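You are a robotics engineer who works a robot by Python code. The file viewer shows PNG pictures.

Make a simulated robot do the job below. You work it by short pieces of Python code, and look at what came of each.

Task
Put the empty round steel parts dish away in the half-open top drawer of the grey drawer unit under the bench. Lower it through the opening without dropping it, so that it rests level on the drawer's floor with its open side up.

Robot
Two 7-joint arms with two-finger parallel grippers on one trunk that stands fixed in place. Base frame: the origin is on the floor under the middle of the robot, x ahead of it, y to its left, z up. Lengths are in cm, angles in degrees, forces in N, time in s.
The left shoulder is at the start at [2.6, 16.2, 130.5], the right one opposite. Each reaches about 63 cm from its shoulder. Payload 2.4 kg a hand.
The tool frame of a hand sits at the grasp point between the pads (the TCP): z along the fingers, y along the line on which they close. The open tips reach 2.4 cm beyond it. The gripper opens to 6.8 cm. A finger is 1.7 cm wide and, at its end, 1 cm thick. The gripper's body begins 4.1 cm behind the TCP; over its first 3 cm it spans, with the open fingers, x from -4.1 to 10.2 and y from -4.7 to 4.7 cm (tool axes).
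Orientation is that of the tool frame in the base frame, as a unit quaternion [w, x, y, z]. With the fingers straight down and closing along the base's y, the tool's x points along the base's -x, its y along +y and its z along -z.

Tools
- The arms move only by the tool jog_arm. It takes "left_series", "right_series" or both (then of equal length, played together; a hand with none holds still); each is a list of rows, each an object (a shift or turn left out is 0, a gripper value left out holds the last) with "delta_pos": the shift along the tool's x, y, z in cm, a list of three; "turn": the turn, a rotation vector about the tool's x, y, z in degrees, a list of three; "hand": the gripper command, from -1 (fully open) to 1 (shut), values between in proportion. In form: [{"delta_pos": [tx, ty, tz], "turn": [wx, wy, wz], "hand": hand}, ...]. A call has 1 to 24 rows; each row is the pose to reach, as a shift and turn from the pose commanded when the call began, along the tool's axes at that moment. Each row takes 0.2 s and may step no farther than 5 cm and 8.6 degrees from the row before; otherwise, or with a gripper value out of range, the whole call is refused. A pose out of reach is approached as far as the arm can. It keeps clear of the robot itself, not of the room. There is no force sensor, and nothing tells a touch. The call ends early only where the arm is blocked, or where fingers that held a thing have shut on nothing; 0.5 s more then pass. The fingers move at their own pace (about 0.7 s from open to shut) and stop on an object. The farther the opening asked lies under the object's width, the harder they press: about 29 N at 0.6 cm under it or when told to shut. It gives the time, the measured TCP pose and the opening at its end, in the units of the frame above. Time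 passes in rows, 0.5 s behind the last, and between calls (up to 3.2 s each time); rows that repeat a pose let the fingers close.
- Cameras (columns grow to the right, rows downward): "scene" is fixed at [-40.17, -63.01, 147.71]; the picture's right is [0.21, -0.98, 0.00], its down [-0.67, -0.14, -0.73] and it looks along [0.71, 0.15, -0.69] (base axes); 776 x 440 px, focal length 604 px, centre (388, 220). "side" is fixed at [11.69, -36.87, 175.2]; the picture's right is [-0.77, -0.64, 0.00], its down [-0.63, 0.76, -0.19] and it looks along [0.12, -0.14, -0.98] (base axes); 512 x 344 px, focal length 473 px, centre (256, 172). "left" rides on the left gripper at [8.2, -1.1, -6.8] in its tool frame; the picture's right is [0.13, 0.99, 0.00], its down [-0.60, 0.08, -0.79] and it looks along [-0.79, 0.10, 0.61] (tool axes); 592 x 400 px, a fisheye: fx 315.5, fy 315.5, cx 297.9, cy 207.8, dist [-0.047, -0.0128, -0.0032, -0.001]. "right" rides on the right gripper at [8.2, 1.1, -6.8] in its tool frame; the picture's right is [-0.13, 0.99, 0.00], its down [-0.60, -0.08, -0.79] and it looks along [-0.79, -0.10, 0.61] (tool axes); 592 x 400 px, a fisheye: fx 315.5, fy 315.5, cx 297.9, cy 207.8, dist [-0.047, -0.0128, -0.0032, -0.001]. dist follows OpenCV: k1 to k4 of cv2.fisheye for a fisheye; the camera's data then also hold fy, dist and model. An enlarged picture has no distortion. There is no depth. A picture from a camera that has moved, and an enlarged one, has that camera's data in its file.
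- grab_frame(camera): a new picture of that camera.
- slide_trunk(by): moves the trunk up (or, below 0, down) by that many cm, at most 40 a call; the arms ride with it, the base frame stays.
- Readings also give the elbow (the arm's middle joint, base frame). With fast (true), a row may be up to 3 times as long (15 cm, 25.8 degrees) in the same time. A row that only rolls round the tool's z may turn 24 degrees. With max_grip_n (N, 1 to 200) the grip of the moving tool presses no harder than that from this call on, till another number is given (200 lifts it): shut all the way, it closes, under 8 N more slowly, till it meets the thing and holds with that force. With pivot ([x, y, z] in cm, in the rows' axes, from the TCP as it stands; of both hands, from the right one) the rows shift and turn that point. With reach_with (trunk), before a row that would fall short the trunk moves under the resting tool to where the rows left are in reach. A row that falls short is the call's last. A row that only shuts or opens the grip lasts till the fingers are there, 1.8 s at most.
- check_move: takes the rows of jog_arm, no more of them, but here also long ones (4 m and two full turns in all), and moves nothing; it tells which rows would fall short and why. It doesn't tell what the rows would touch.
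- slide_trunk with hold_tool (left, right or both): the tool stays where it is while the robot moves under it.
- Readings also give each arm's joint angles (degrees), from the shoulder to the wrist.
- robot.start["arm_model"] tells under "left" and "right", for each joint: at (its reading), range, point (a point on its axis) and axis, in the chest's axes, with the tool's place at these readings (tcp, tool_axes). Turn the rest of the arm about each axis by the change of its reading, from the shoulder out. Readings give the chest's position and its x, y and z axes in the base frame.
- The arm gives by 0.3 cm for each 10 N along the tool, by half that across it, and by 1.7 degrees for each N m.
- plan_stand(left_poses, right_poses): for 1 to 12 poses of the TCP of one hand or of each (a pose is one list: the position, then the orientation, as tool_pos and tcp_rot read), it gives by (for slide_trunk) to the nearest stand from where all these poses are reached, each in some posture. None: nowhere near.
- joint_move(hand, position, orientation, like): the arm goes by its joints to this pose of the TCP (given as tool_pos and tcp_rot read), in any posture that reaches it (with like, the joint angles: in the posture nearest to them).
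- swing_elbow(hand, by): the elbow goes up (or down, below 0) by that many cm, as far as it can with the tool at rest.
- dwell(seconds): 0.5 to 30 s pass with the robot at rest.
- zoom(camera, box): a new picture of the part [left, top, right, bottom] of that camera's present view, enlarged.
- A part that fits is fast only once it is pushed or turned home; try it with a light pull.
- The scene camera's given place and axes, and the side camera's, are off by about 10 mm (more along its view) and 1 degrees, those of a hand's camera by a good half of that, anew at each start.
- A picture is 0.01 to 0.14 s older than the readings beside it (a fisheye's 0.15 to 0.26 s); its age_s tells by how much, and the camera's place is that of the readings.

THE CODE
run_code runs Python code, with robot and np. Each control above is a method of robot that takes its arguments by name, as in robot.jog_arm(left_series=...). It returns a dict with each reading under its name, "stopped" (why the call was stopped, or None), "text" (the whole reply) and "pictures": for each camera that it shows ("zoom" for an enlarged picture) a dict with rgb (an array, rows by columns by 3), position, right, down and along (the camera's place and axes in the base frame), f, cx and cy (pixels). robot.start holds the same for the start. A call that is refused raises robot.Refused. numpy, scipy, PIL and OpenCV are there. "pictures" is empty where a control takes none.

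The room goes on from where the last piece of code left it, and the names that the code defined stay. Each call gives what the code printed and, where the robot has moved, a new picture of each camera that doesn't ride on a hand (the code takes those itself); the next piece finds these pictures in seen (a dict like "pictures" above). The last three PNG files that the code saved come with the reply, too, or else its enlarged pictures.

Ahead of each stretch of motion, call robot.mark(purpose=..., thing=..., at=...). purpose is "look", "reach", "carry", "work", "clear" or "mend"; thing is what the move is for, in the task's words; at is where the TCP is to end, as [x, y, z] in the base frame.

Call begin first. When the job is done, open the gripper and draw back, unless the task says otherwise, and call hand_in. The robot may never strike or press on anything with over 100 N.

Request:
begin()

```text
The code runs in /workdir/runs/start0.
t: 0.0
left_tool_pos: [22.27, -4.16, 112.82]
left_tcp_rot: [0.0, 0.0, 1.0, 0.0]
left_width: 6.79
left_joint angles: [65.4, 4.5, -71.6, 118.2, 72.6, -115.5, 105.5]
left_elbow: [24.72, 15.53, 120.61]
right_tool_pos: [14.2, -50.51, 108.69]
right_tcp_rot: [-0.001, 0.0, 1.0, 0.0]
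right_width: 6.79
right_joint angles: [-42.6, 57.7, 62.0, 87.8, 66.7, -101.1, -30.8]
right_elbow: [-4.02, -37.77, 121.76]
trunk travel left (down, up): [-51.8, 33.2]
chest position: [1.36, 0.31, 130.68]
chest axes: [[0.9995, 0.0001, -0.0311], [-0.0002, 1.0, -0.003], [0.0311, 0.003, 0.9995]]
at 0 s; pictures: scene, side
```

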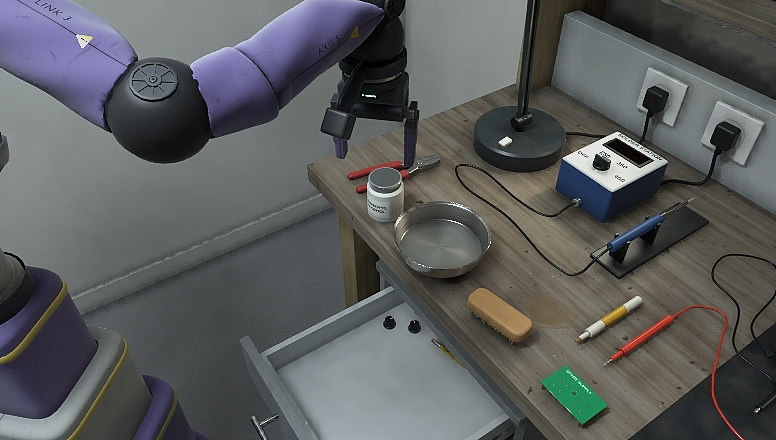

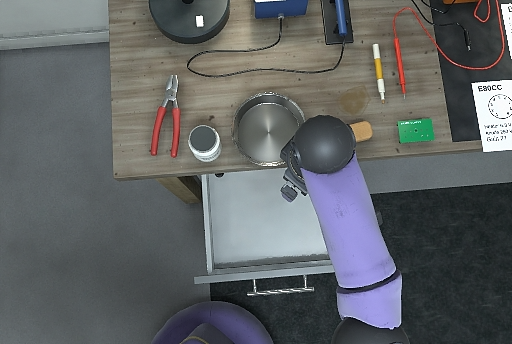

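```python
from PIL import Image
import json
print(robot.start.keys())
print(robot.start['text'])
print(json.dumps(robot.start['arm_model'],default=str)[:4000])
def save(p,name,scale=1):
    im=Image.fromarray(np.asarray(p['rgb']).astype('uint8'))
    if scale!=1: im=im.resize((int(im.width*scale),int(im.height*scale)),Image.LANCZOS)
    im.save(name)
def info(p): return {k:(v if k!='rgb' else v.shape) for k,v in p.items()}
for c in ['left','right']:
    r=robot.grab_frame(camera=c); p=r['pictures'][c]; print(info(p)); save(p,c+'.png',2)
for c,p in robot.start['pictures'].items(): print(c,info(p))
```

```text
dict_keys(['stopped', 'text', 't', 'left_tool_pos', 'left_tcp_rot', 'left_width', 'left_joint angles', 'left_elbow', 'right_tool_pos', 'right_tcp_rot', 'right_width', 'right_joint angles', 'right_elbow', 'trunk travel left (down, up)', 'chest position', 'chest axes', 'pictures', 'arm_model'])
t: 0.0
left_tool_pos: [22.27, -4.16, 112.82]
left_tcp_rot: [0.0, 0.0, 1.0, 0.0]
left_width: 6.79
left_joint angles: [65.4, 4.5, -71.6, 118.2, 72.6, -115.5, 105.5]
left_elbow: [24.72, 15.53, 120.61]
right_tool_pos: [14.2, -50.51, 108.69]
right_tcp_rot: [-0.001, 0.0, 1.0, 0.0]
right_width: 6.79
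right_joint angles: [-42.6, 57.7, 62.0, 87.8, 66.7, -101.1, -30.8]
right_elbow: [-4.02, -37.77, 121.76]
trunk travel left (down, up): [-51.8, 33.2]
chest position: [1.36, 0.31, 130.68]
chest axes: [[0.9995, 0.0001, -0.0311], [-0.0002, 1.0, -0.003], [0.0311, 0.003, 0.9995]]
{"left": {"at": [65.42, 4.46, -71.57, 118.23, 72.62, -115.53, 105.49], "range": [[-66.0, 170.0], [-23.0, 147.0], [-147.0, 147.0], [2.0, 144.0], [-164.0, 164.0], [-115.0, 115.0], [-172.0, 172.0]], "point": [[1.27, 9.72, -0.13], [1.26, 15.84, -0.11], [7.79, 16.4, -3.05], [23.52, 15.25, -9.24], [24.06, 8.1, -6.91], [20.21, -4.98, -0.63], [20.4, -4.96, -6.12]], "axis": [[0.0001, -1.0, -0.003], [0.4108, -0.0027, 0.9117], [-0.909, -0.0791, 0.4093], [-0.3672, -0.3127, -0.876], [0.2562, 0.8714, -0.4184], [-0.963, 0.2674, -0.0327], [-0.0352, -0.0044, 0.9994]], "slides": [false, false, false, false, false, false, false], "tcp": [20.79, -4.91, -17.22], "tool_axes": [[-0.9994, 0.0004, -0.0352], [0.0002, 1.0, 0.0044], [0.0352, 0.0044, -0.9994]]}, "right": {"at": [-42.58, 57.74, 61.96, 87.81, 66.69, -101.07, -30.8], "range": [[-66.0, 170.0], [-23.0, 147.0], [-147.0, 147.0], [2.0, 144.0], [-164.0, 164.0], [-115.0, 115.0], [-172.0, 172.0]], "point": [[1.27, -10.5, -0.19], [1.27, -16.61, -0.21], [-1.31, -22.67, -3.06], [-5.09, -38.05, -9.1], [-0.21, -43.77, -8.62], [12.34, -51.33, -5.32], [12.53, -51.31, -10.82]], "axis": [[0.0001, -1.0, -0.003], [-0.7402, -0.0021, 0.6724], [-0.3588, -0.8445, -0.3976], [-0.3859, -0.2536, 0.887], [0.8356, -0.5036, 0.2195], [-0.5118, -0.8588, -0.0221], [0.0354, 0.0046, -0.9994]], "slides": [false, false, false, false, false, false, false], "tcp": [12.93, -51.26, -21.91], "tool_axes": [[-0.9994, 0.0003, -0.0354], [0.0001, 1.0, 0.0046], [0.0354, 0.0046, -0.9994]]}}
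{'position': array([ 14.01,  -5.21, 119.69]), 'right': array([-1.285e-01,  9.917e-01, -3.000e-04]), 'down': array([0.6057, 0.0788, 0.7918]), 'along': array([ 0.7852,  0.1016, -0.6109]), 'f': 315.5, 'cx': 297.9, 'cy': 207.8, 'fy': 315.5, 'dist': array([-0.047 , -0.0128, -0.0032, -0.001 ]), 'model': 'fisheye', 'age_s': 0.183, 'rgb': (400, 592, 3)}
{'position': array([  6.14, -49.51, 115.47]), 'right': array([ 0.1288,  0.9917, -0.0018]), 'down': array([ 0.6047, -0.077 ,  0.7927]), 'along': array([ 0.786 , -0.1032, -0.6096]), 'f': 315.5, 'cx': 297.9, 'cy': 207.8, 'fy': 315.5, 'dist': array([-0.047 , -0.0128, -0.0032, -0.001 ]), 'model': 'fisheye', 'age_s': 0.201, 'rgb': (400, 592, 3)}
scene {'position': array([-40.17, -63.01, 147.71]), 'right': array([ 0.2064, -0.9785,  0.    ]), 'down': array([-0.6718, -0.1417, -0.7271]), 'along': array([ 0.7114,  0.1501, -0.6866]), 'f': 604.4, 'cx': 388.0, 'cy': 220.0, 'age_s': 0.08, 'rgb': (440, 776, 3)}
right {'position': array([  6.14, -49.51, 115.47]), 'right': array([ 0.1288,  0.9917, -0.0018]), 'down': array([ 0.6047, -0.077 ,  0.7927]), 'along': array([ 0.786 , -0.1032, -0.6096]), 'f': 315.5, 'cx': 297.9, 'cy': 207.8, 'fy': 315.5, 'dist': array([-0.047 , -0.0128, -0.0032, -0.001 ]), 'model': 'fisheye', 'age_s': 0.201, 'rgb': (400, 592, 3)}
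left {'position': array([ 14.01,  -5.21, 119.69]), 'right': array([-1.285e-01,  9.917e-01, -3.000e-04]), 'down': array([0.6057, 0.0788, 0.7918]), 'along': array([ 0.7852,  0.1016, -0.6109]), 'f': 315.5, 'cx': 297.9, 'cy': 207.8, 'fy': 315.5, 'dist': array([-0.047 , -0.0128, -0.0032, -0.001 ]), 'model': 'fisheye', 'age_s': 0.183, 'rgb': (400, 592, 3)}
side {'position': array([ 11.69, -36.87, 175.2 ]), 'right': array([-0.7697, -0.6384,  0.    ]), 'down': array([-0.6273,  0.7563, -0.1857]), 'along': array([ 0.1185, -0.1429, -0.9826]), 'f': 472.6, 'cx': 256.0, 'cy': 172.0, 'age_s': 0.088, 'rgb': (344, 512, 3)}
at 0 s; pictures: left.png, right.png
```

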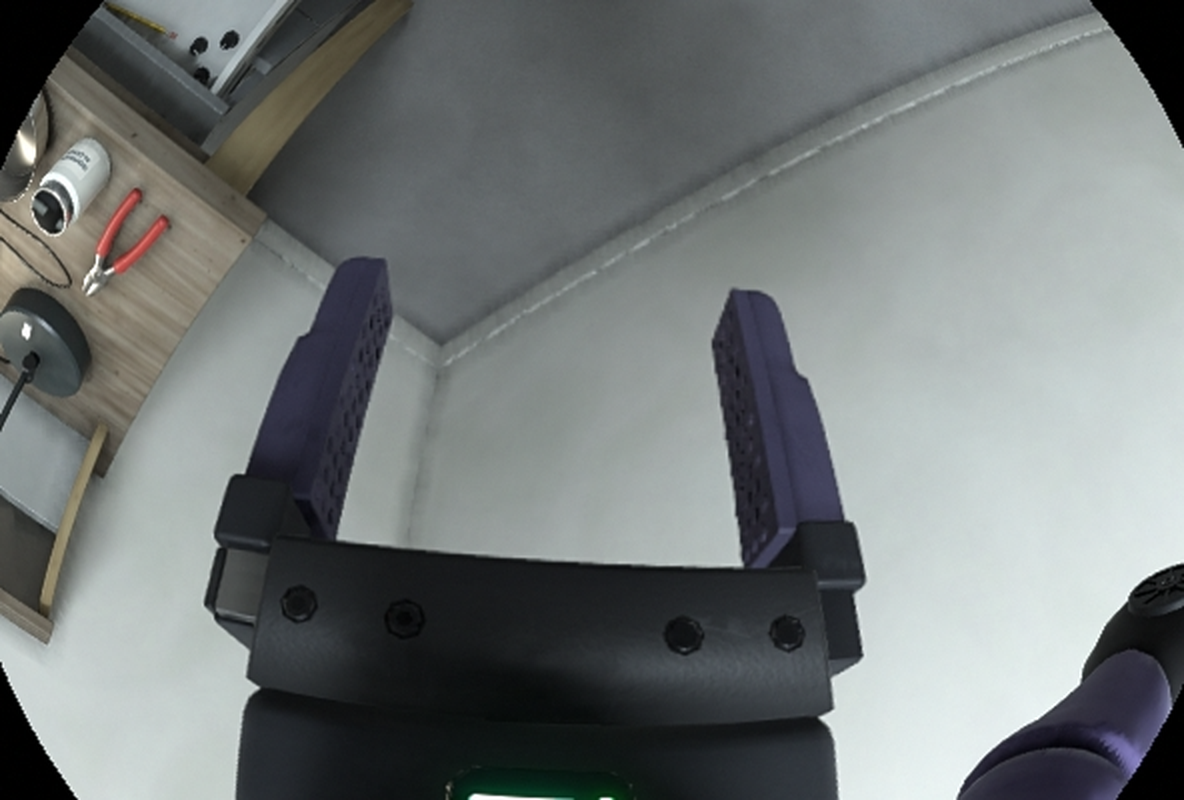

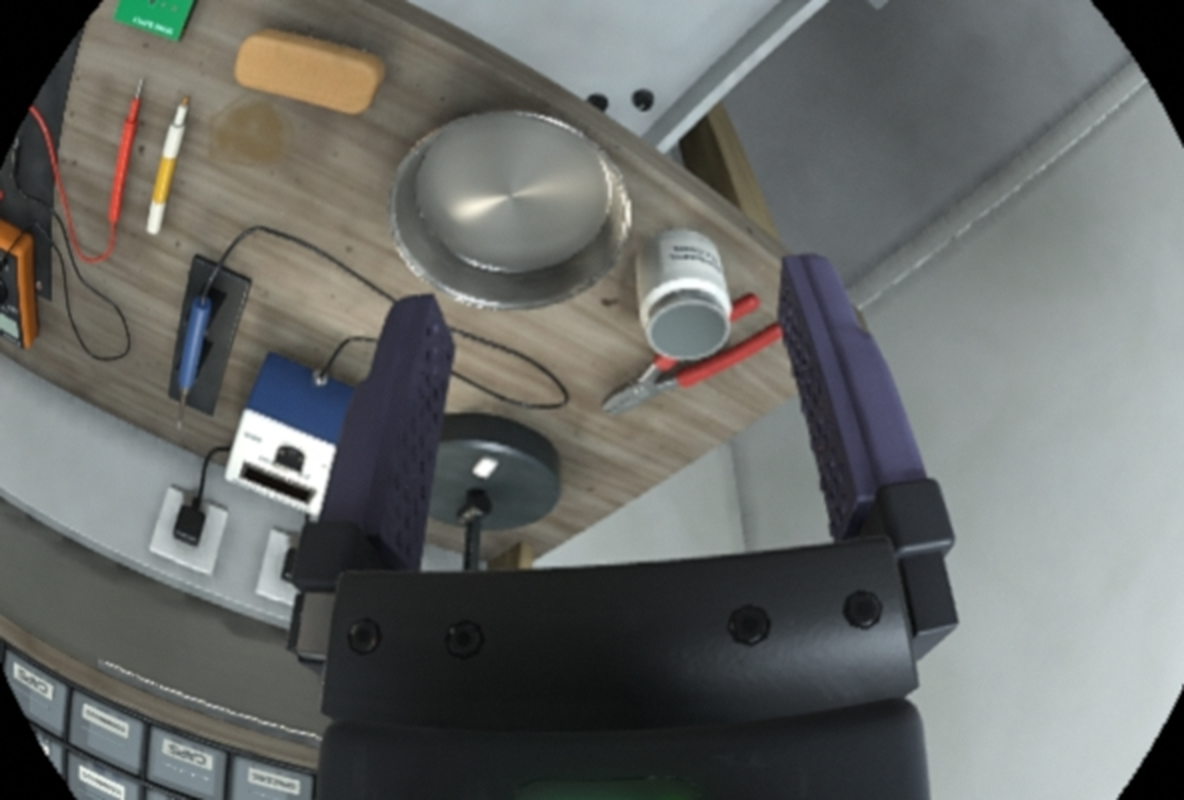

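```python
P0=dict(robot.start['pictures'])
Z={}
def zoom(cam,box,name):
    r=robot.zoom(camera=cam,box=box); p=r['pictures']['zoom']; Z[name]=p; save(p,name+'.png'); print(name,info(p)); return p
zoom('scene',[350,160,550,310],'sc_dish')
zoom('side',[170,70,350,205],'si_dish')
zoom('scene',[220,250,540,440],'sc_dr')
```

```text
sc_dish {'position': array([-40.17, -63.01, 147.71]), 'right': array([ 0.2064, -0.9785,  0.    ]), 'down': array([-0.6718, -0.1417, -0.7271]), 'along': array([ 0.7114,  0.1501, -0.6866]), 'f': 1773.0, 'cx': 206.1, 'cy': 176.0, 'age_s': 0.08, 'rgb': (440, 776, 3)}
si_dish {'position': array([ 11.69, -36.87, 175.2 ]), 'right': array([-0.7697, -0.6384,  0.    ]), 'down': array([-0.6273,  0.7563, -0.1857]), 'along': array([ 0.1185, -0.1429, -0.9826]), 'f': 1204.2, 'cx': 245.8, 'cy': 259.9, 'age_s': 0.088, 'rgb': (344, 512, 3)}
sc_dr {'position': array([-40.17, -63.01, 147.71]), 'right': array([ 0.2064, -0.9785,  0.    ]), 'down': array([-0.6718, -0.1417, -0.7271]), 'along': array([ 0.7114,  0.1501, -0.6866]), 'f': 1399.8, 'cx': 406.5, 'cy': -69.5, 'age_s': 0.08, 'rgb': (440, 776, 3)}
at 0 s; pictures: sc_dish.png, si_dish.png, sc_dr.png
```

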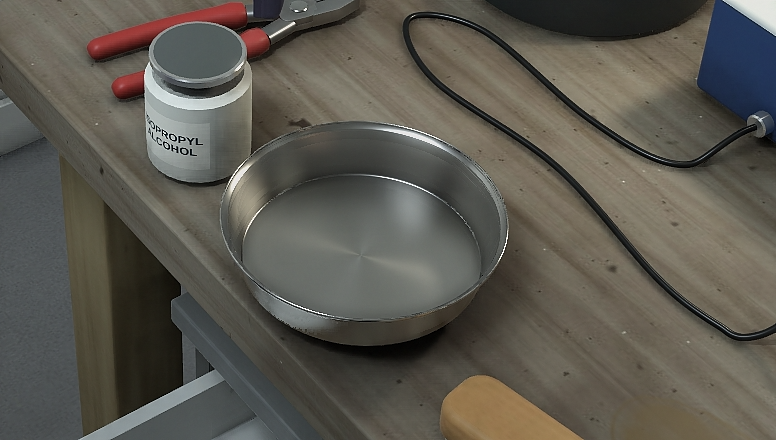

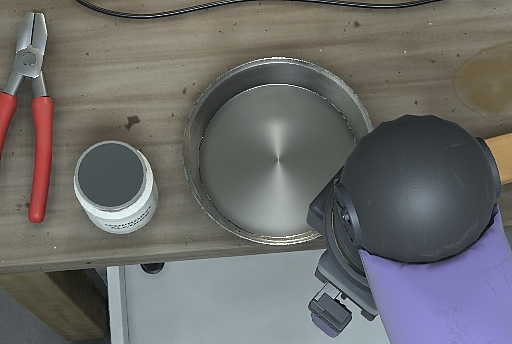

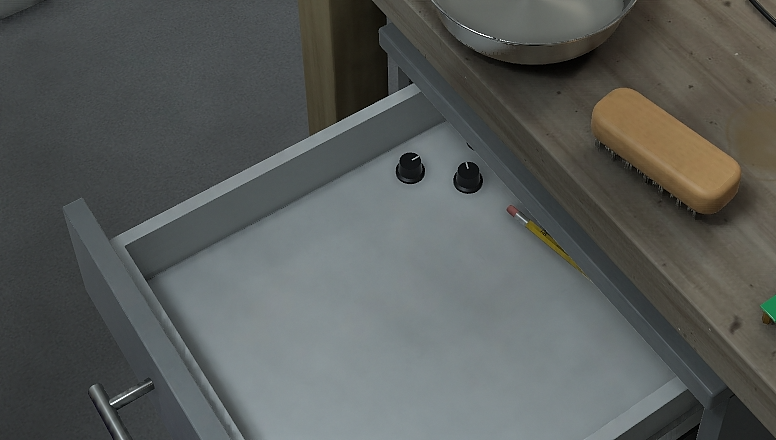

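```python
import cv2
def ray(p,u,v):
    f=p['f']; fy=p.get('fy',f)
    x=(u-p['cx'])/f; y=(v-p['cy'])/fy
    if p.get('model')=='fisheye':
        rd=np.hypot(x,y); k=p['dist']; th=rd
        for _ in range(30):
            th=th-(th*(1+k[0]*th**2+k[1]*th**4+k[2]*th**6+k[3]*th**8)-rd)/(1+3*k[0]*th**2+5*k[1]*th**4+7*k[2]*th**6+9*k[3]*th**8)
        s=np.sin(th)/max(rd,1e-9)
        d=x*s*np.array(p['right'])+y*s*np.array(p['down'])+np.cos(th)*np.array(p['along'])
    else:
        d=x*np.array(p['right'])+y*np.array(p['down'])+np.array(p['along'])
    return np.array(p['position'],float),d/np.linalg.norm(d)
def proj(p,X):
    X=np.atleast_2d(np.array(X,float))-np.array(p['position'])
    x=X@np.array(p['right']);y=X@np.array(p['down']);z=X@np.array(p['along'])
    if p.get('model')=='fisheye':
        r=np.hypot(x,y);th=np.arctan2(r,z);k=p['dist']
        rd=th*(1+k[0]*th**2+k[1]*th**4+k[2]*th**6+k[3]*th**8)
        a=x/r*rd;b=y/r*rd
    else: a=x/z;b=y/z
    return np.stack([p['cx']+p['f']*a,p['cy']+p.get('fy',p['f'])*b],1)
def atz(p,u,v,z):
    o,d=ray(p,u,v); return o+d*(z-o[2])/d[2]
def tri(*obs):
    A=np.zeros((3,3));b=np.zeros(3);R=[]
    for p,u,v in obs:
        o,d=ray(p,u,v);M=np.eye(3)-np.outer(d,d);A+=M;b+=M@o;R.append((o,M))
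    X=np.linalg.solve(A,b)
    return X.round(2),[round(float(np.linalg.norm(M@(X-o))),2) for o,M in R]
np.set_printoptions(suppress=True,precision=3)
p=zoom('side',[170,160,380,310],'si_dr'); save(p,'si_dr.png',2)
p=zoom('right',[170,20,370,180],'r_dish'); save(p,'r_dish.png',2)
p=zoom('left',[20,0,200,130],'l_dr'); save(p,'l_dr.png',2)
print('dish centre',tri((Z['sc_dish'],360,256),(Z['si_dish'],279,160),(robot.start['pictures']['right'],256,99)))
print('lid',tri((Z['sc_dish'],197,52),(Z['si_dish'],110,174),(robot.start['pictures']['right'],344,164)))
```

```text
si_dr {'position': array([ 11.69, -36.87, 175.2 ]), 'right': array([-0.77 , -0.638,  0.   ]), 'down': array([-0.627,  0.756, -0.186]), 'along': array([ 0.118, -0.143, -0.983]), 'f': 1083.8, 'cx': 212.4, 'cy': 27.5, 'age_s': 0.088, 'rgb': (344, 512, 3)}
r_dish {'position': array([  6.14, -49.51, 115.47]), 'right': array([ 0.129,  0.992, -0.002]), 'down': array([ 0.605, -0.077,  0.793]), 'along': array([ 0.786, -0.103, -0.61 ]), 'f': 748.6, 'cx': 386.8, 'cy': 613.0, 'age_s': 0.201, 'rgb': (592, 592, 3)}
l_dr {'position': array([ 14.01,  -5.21, 119.69]), 'right': array([-0.129,  0.992, -0.   ]), 'down': array([0.606, 0.079, 0.792]), 'along': array([ 0.785,  0.102, -0.611]), 'f': 314.6, 'cx': 674.4, 'cy': 674.4, 'age_s': 0.183, 'rgb': (592, 592, 3)}
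dish centre (array([ 26.46, -57.99,  80.38]), [1.02, 0.77, 0.94])
lid (array([ 34.39, -47.51,  86.26]), [1.07, 0.83, 0.65])
at 0 s; pictures: si_dr.png, r_dish.png, l_dr.png
```

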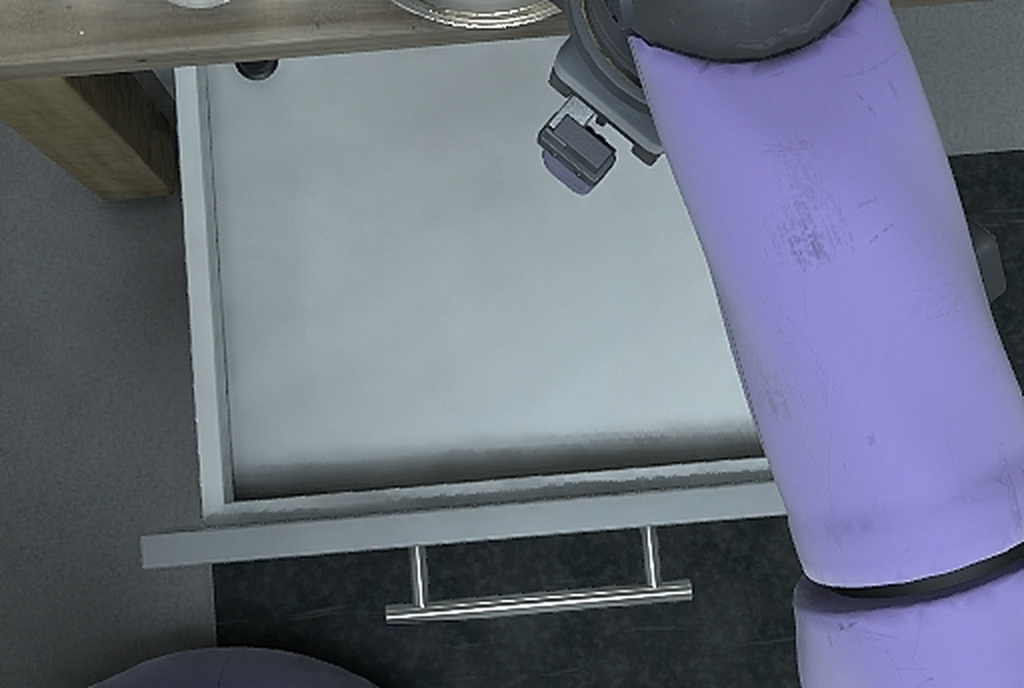

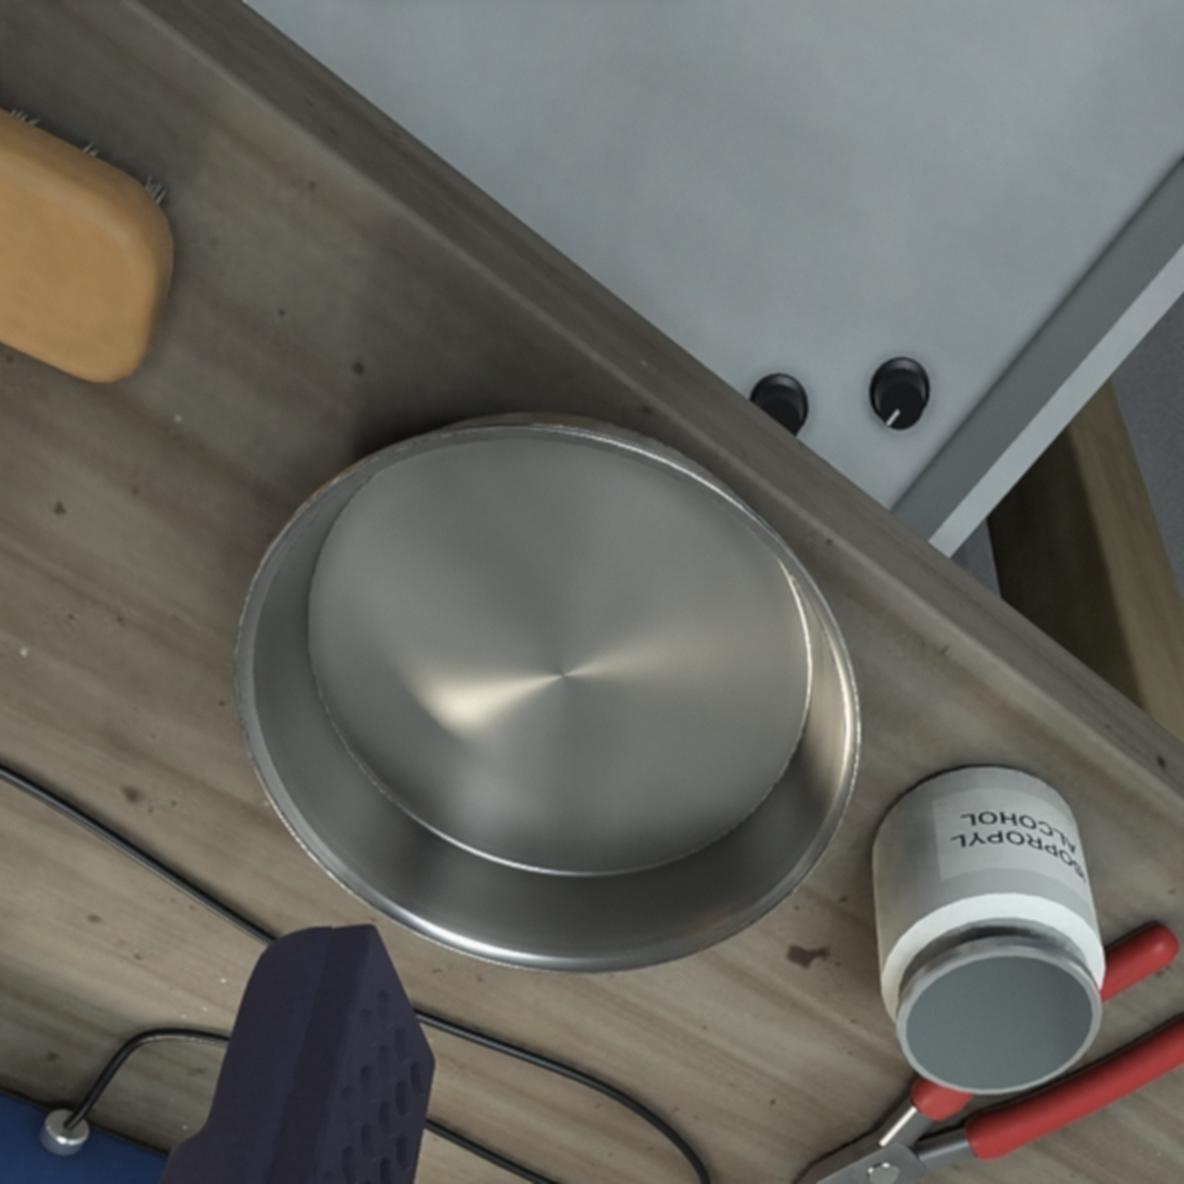

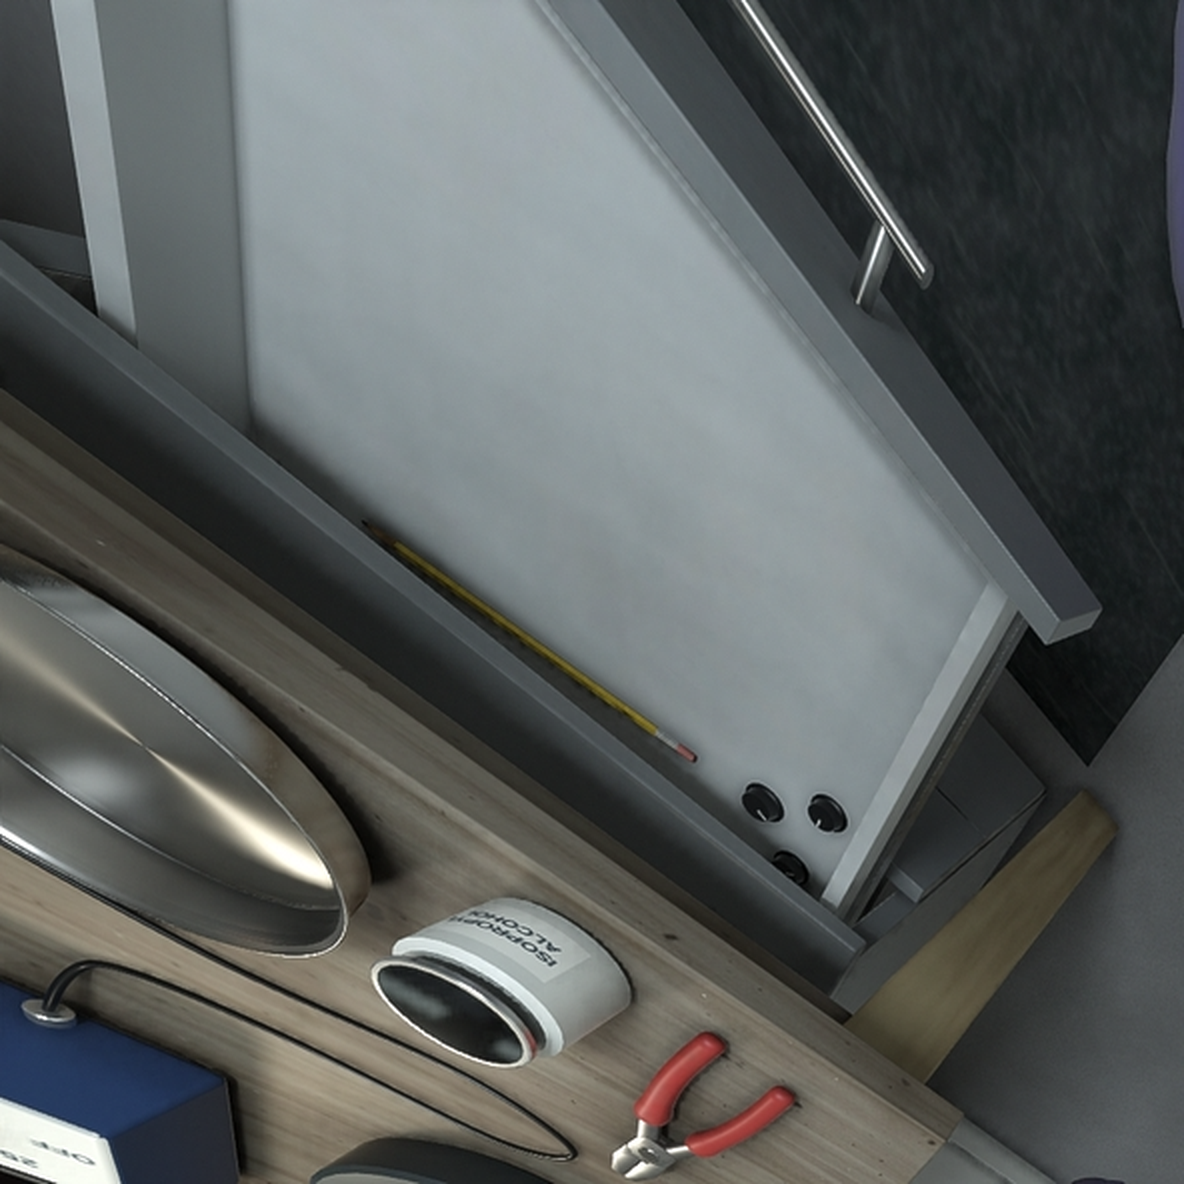

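```python
from scipy.optimize import least_squares
from scipy.spatial.transform import Rotation as Rot
Z['scene']=P0['scene'];Z['side']=P0['side'];Z['left']=P0['left'];Z['right']=P0['right']
p=zoom('scene',[300,60,460,190],'sc_lh'); save(p,'sc_lh.png',2)
p=zoom('side',[320,20,480,160],'si_r'); save(p,'si_r.png',2)
p=zoom('scene',[520,270,740,440],'sc_r'); save(p,'sc_r.png',2)
```

```text
sc_lh {'position': array([-40.17, -63.01, 147.71]), 'right': array([ 0.206, -0.979,  0.   ]), 'down': array([-0.672, -0.142, -0.727]), 'along': array([ 0.711,  0.15 , -0.687]), 'f': 2045.8, 'cx': 415.1, 'cy': 541.5, 'age_s': 0.08, 'rgb': (440, 776, 3)}
si_r {'position': array([ 11.69, -36.87, 175.2 ]), 'right': array([-0.77 , -0.638,  0.   ]), 'down': array([-0.627,  0.756, -0.186]), 'along': array([ 0.118, -0.143, -0.983]), 'f': 1161.2, 'cx': -97.8, 'cy': 373.5, 'age_s': 0.088, 'rgb': (344, 512, 3)}
sc_r {'position': array([-40.17, -63.01, 147.71]), 'right': array([ 0.206, -0.979,  0.   ]), 'down': array([-0.672, -0.142, -0.727]), 'along': array([ 0.711,  0.15 , -0.687]), 'f': 1564.4, 'cx': -228.2, 'cy': -129.4, 'age_s': 0.08, 'rgb': (440, 776, 3)}
at 0 s; pictures: sc_lh.png, si_r.png, sc_r.png
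```

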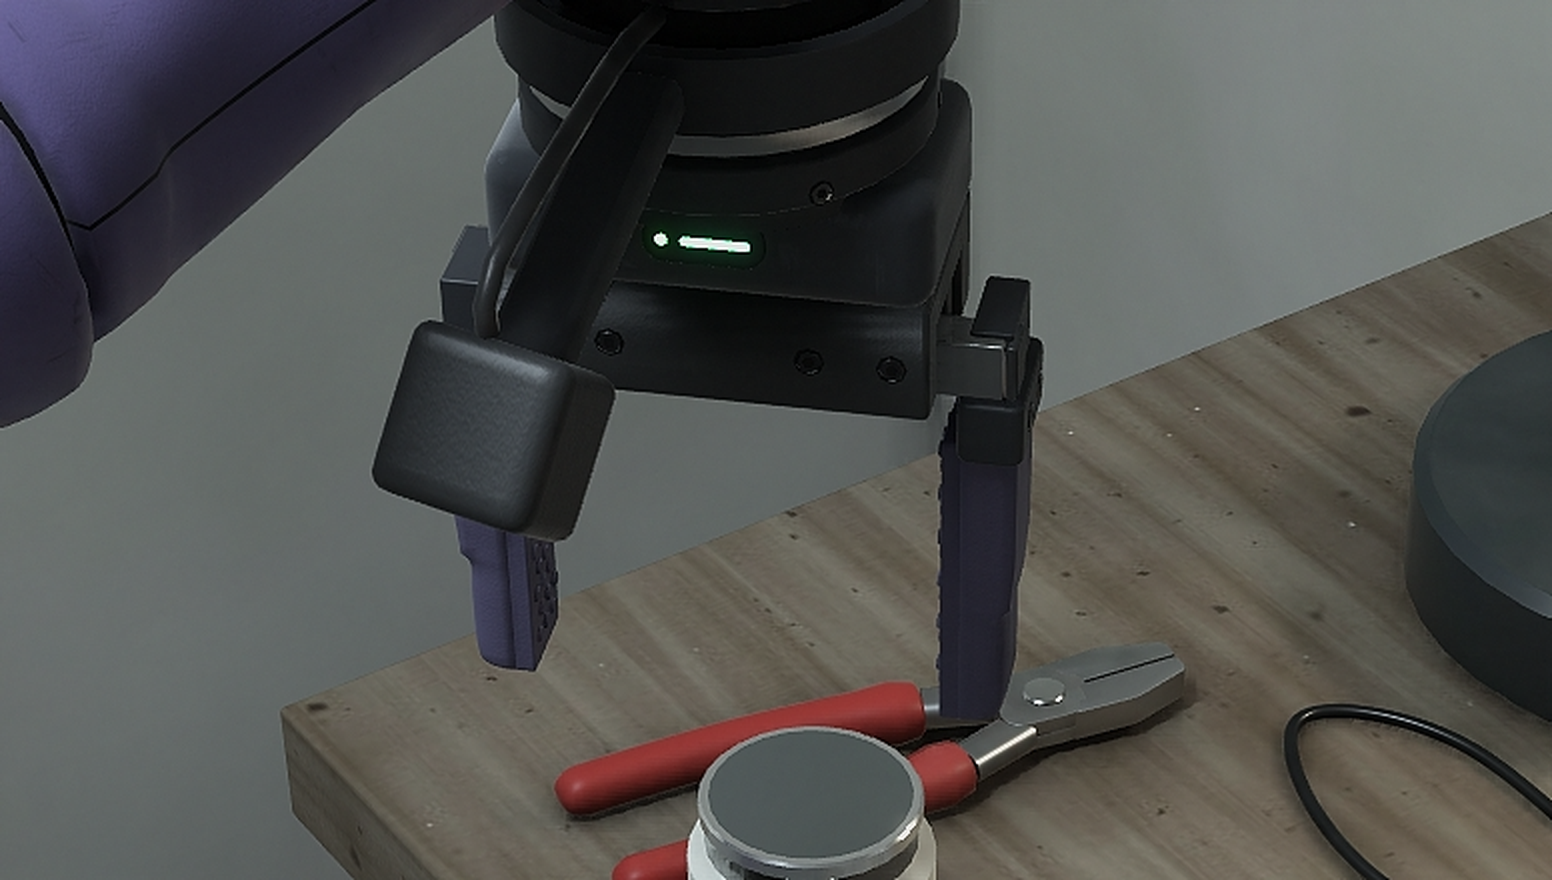

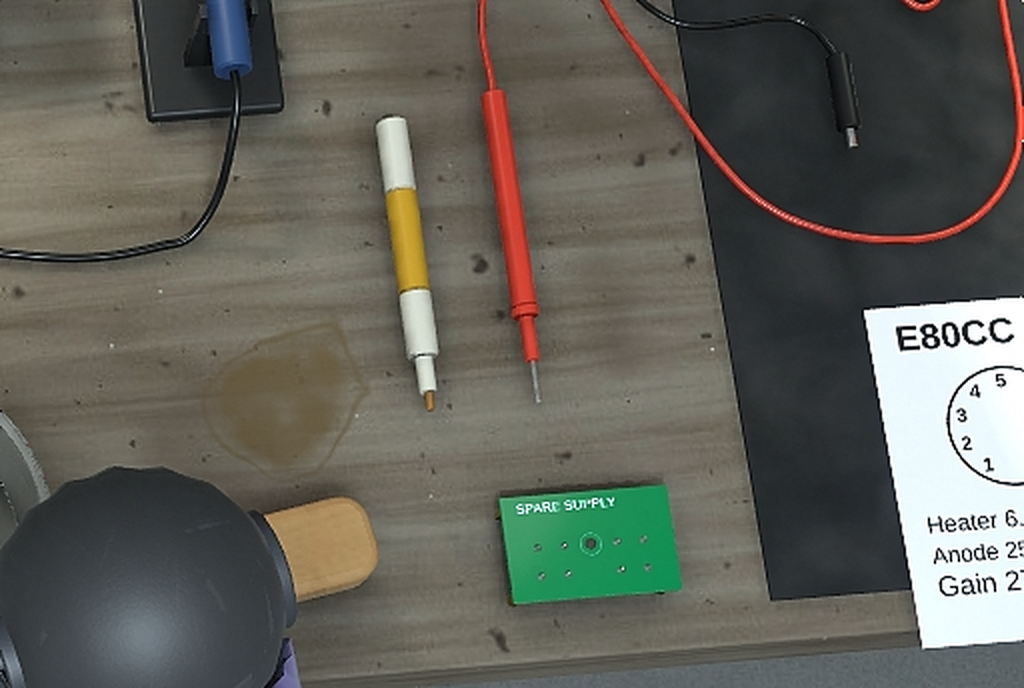

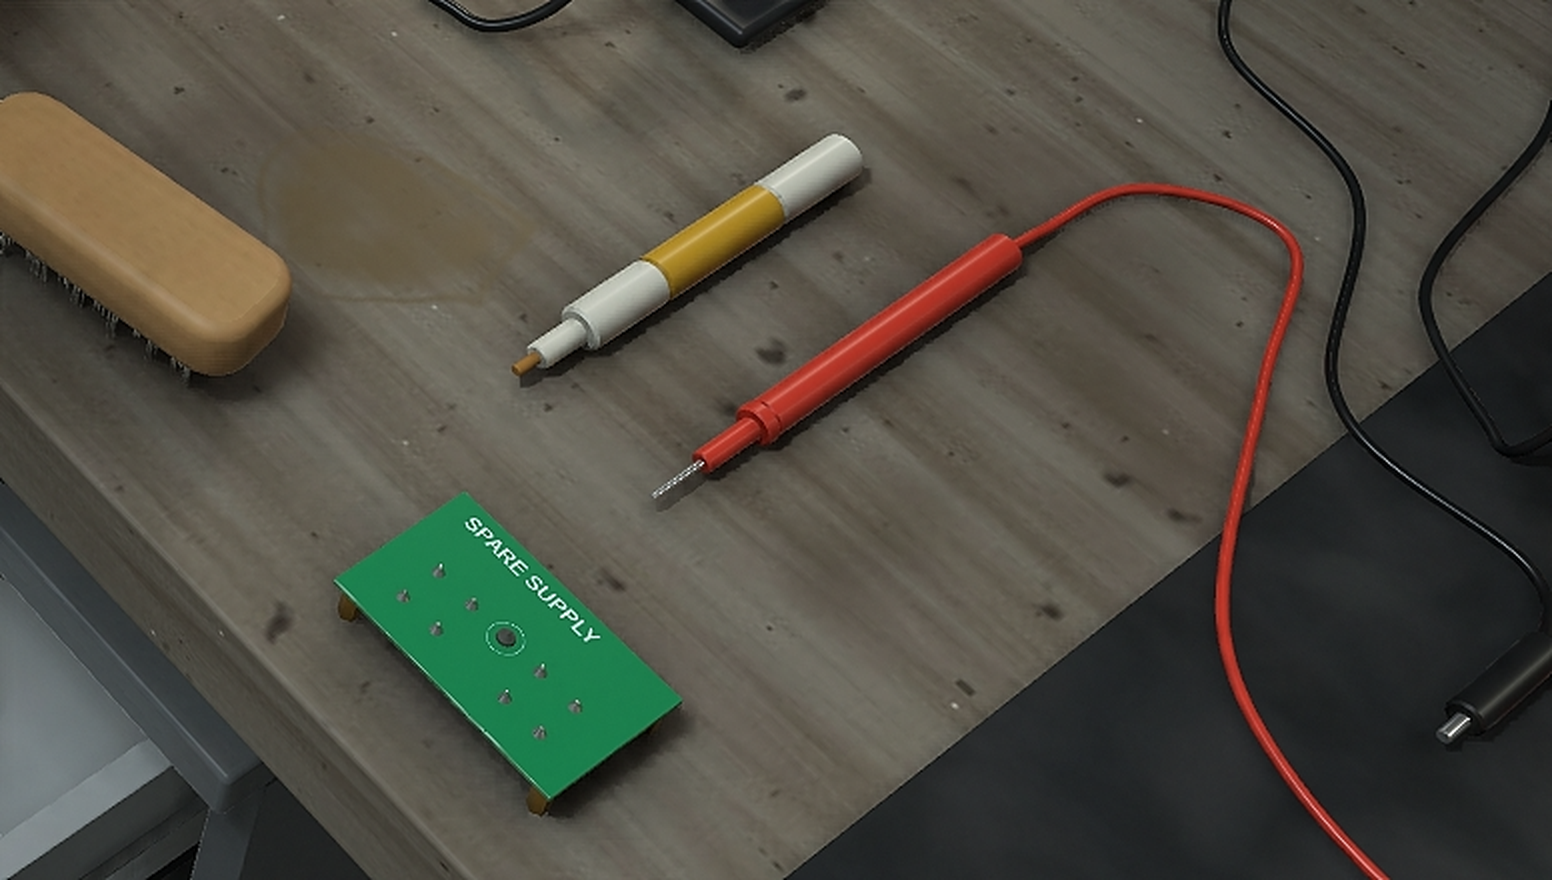

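```python
p=zoom('right',[40,0,200,130],'r_r'); save(p,'r_r.png',2)
save(Z['sc_dish'],'sc_dish.png',2);save(Z['si_dish'],'si_dish.png',3)
```

```text
r_r {'position': array([  6.14, -49.51, 115.47]), 'right': array([ 0.129,  0.992, -0.002]), 'down': array([ 0.605, -0.077,  0.793]), 'along': array([ 0.786, -0.103, -0.61 ]), 'f': 314.6, 'cx': 674.4, 'cy': 674.4, 'age_s': 0.201, 'rgb': (592, 592, 3)}
at 0 s; pictures: r_r.png, sc_dish.png, si_dish.png
```

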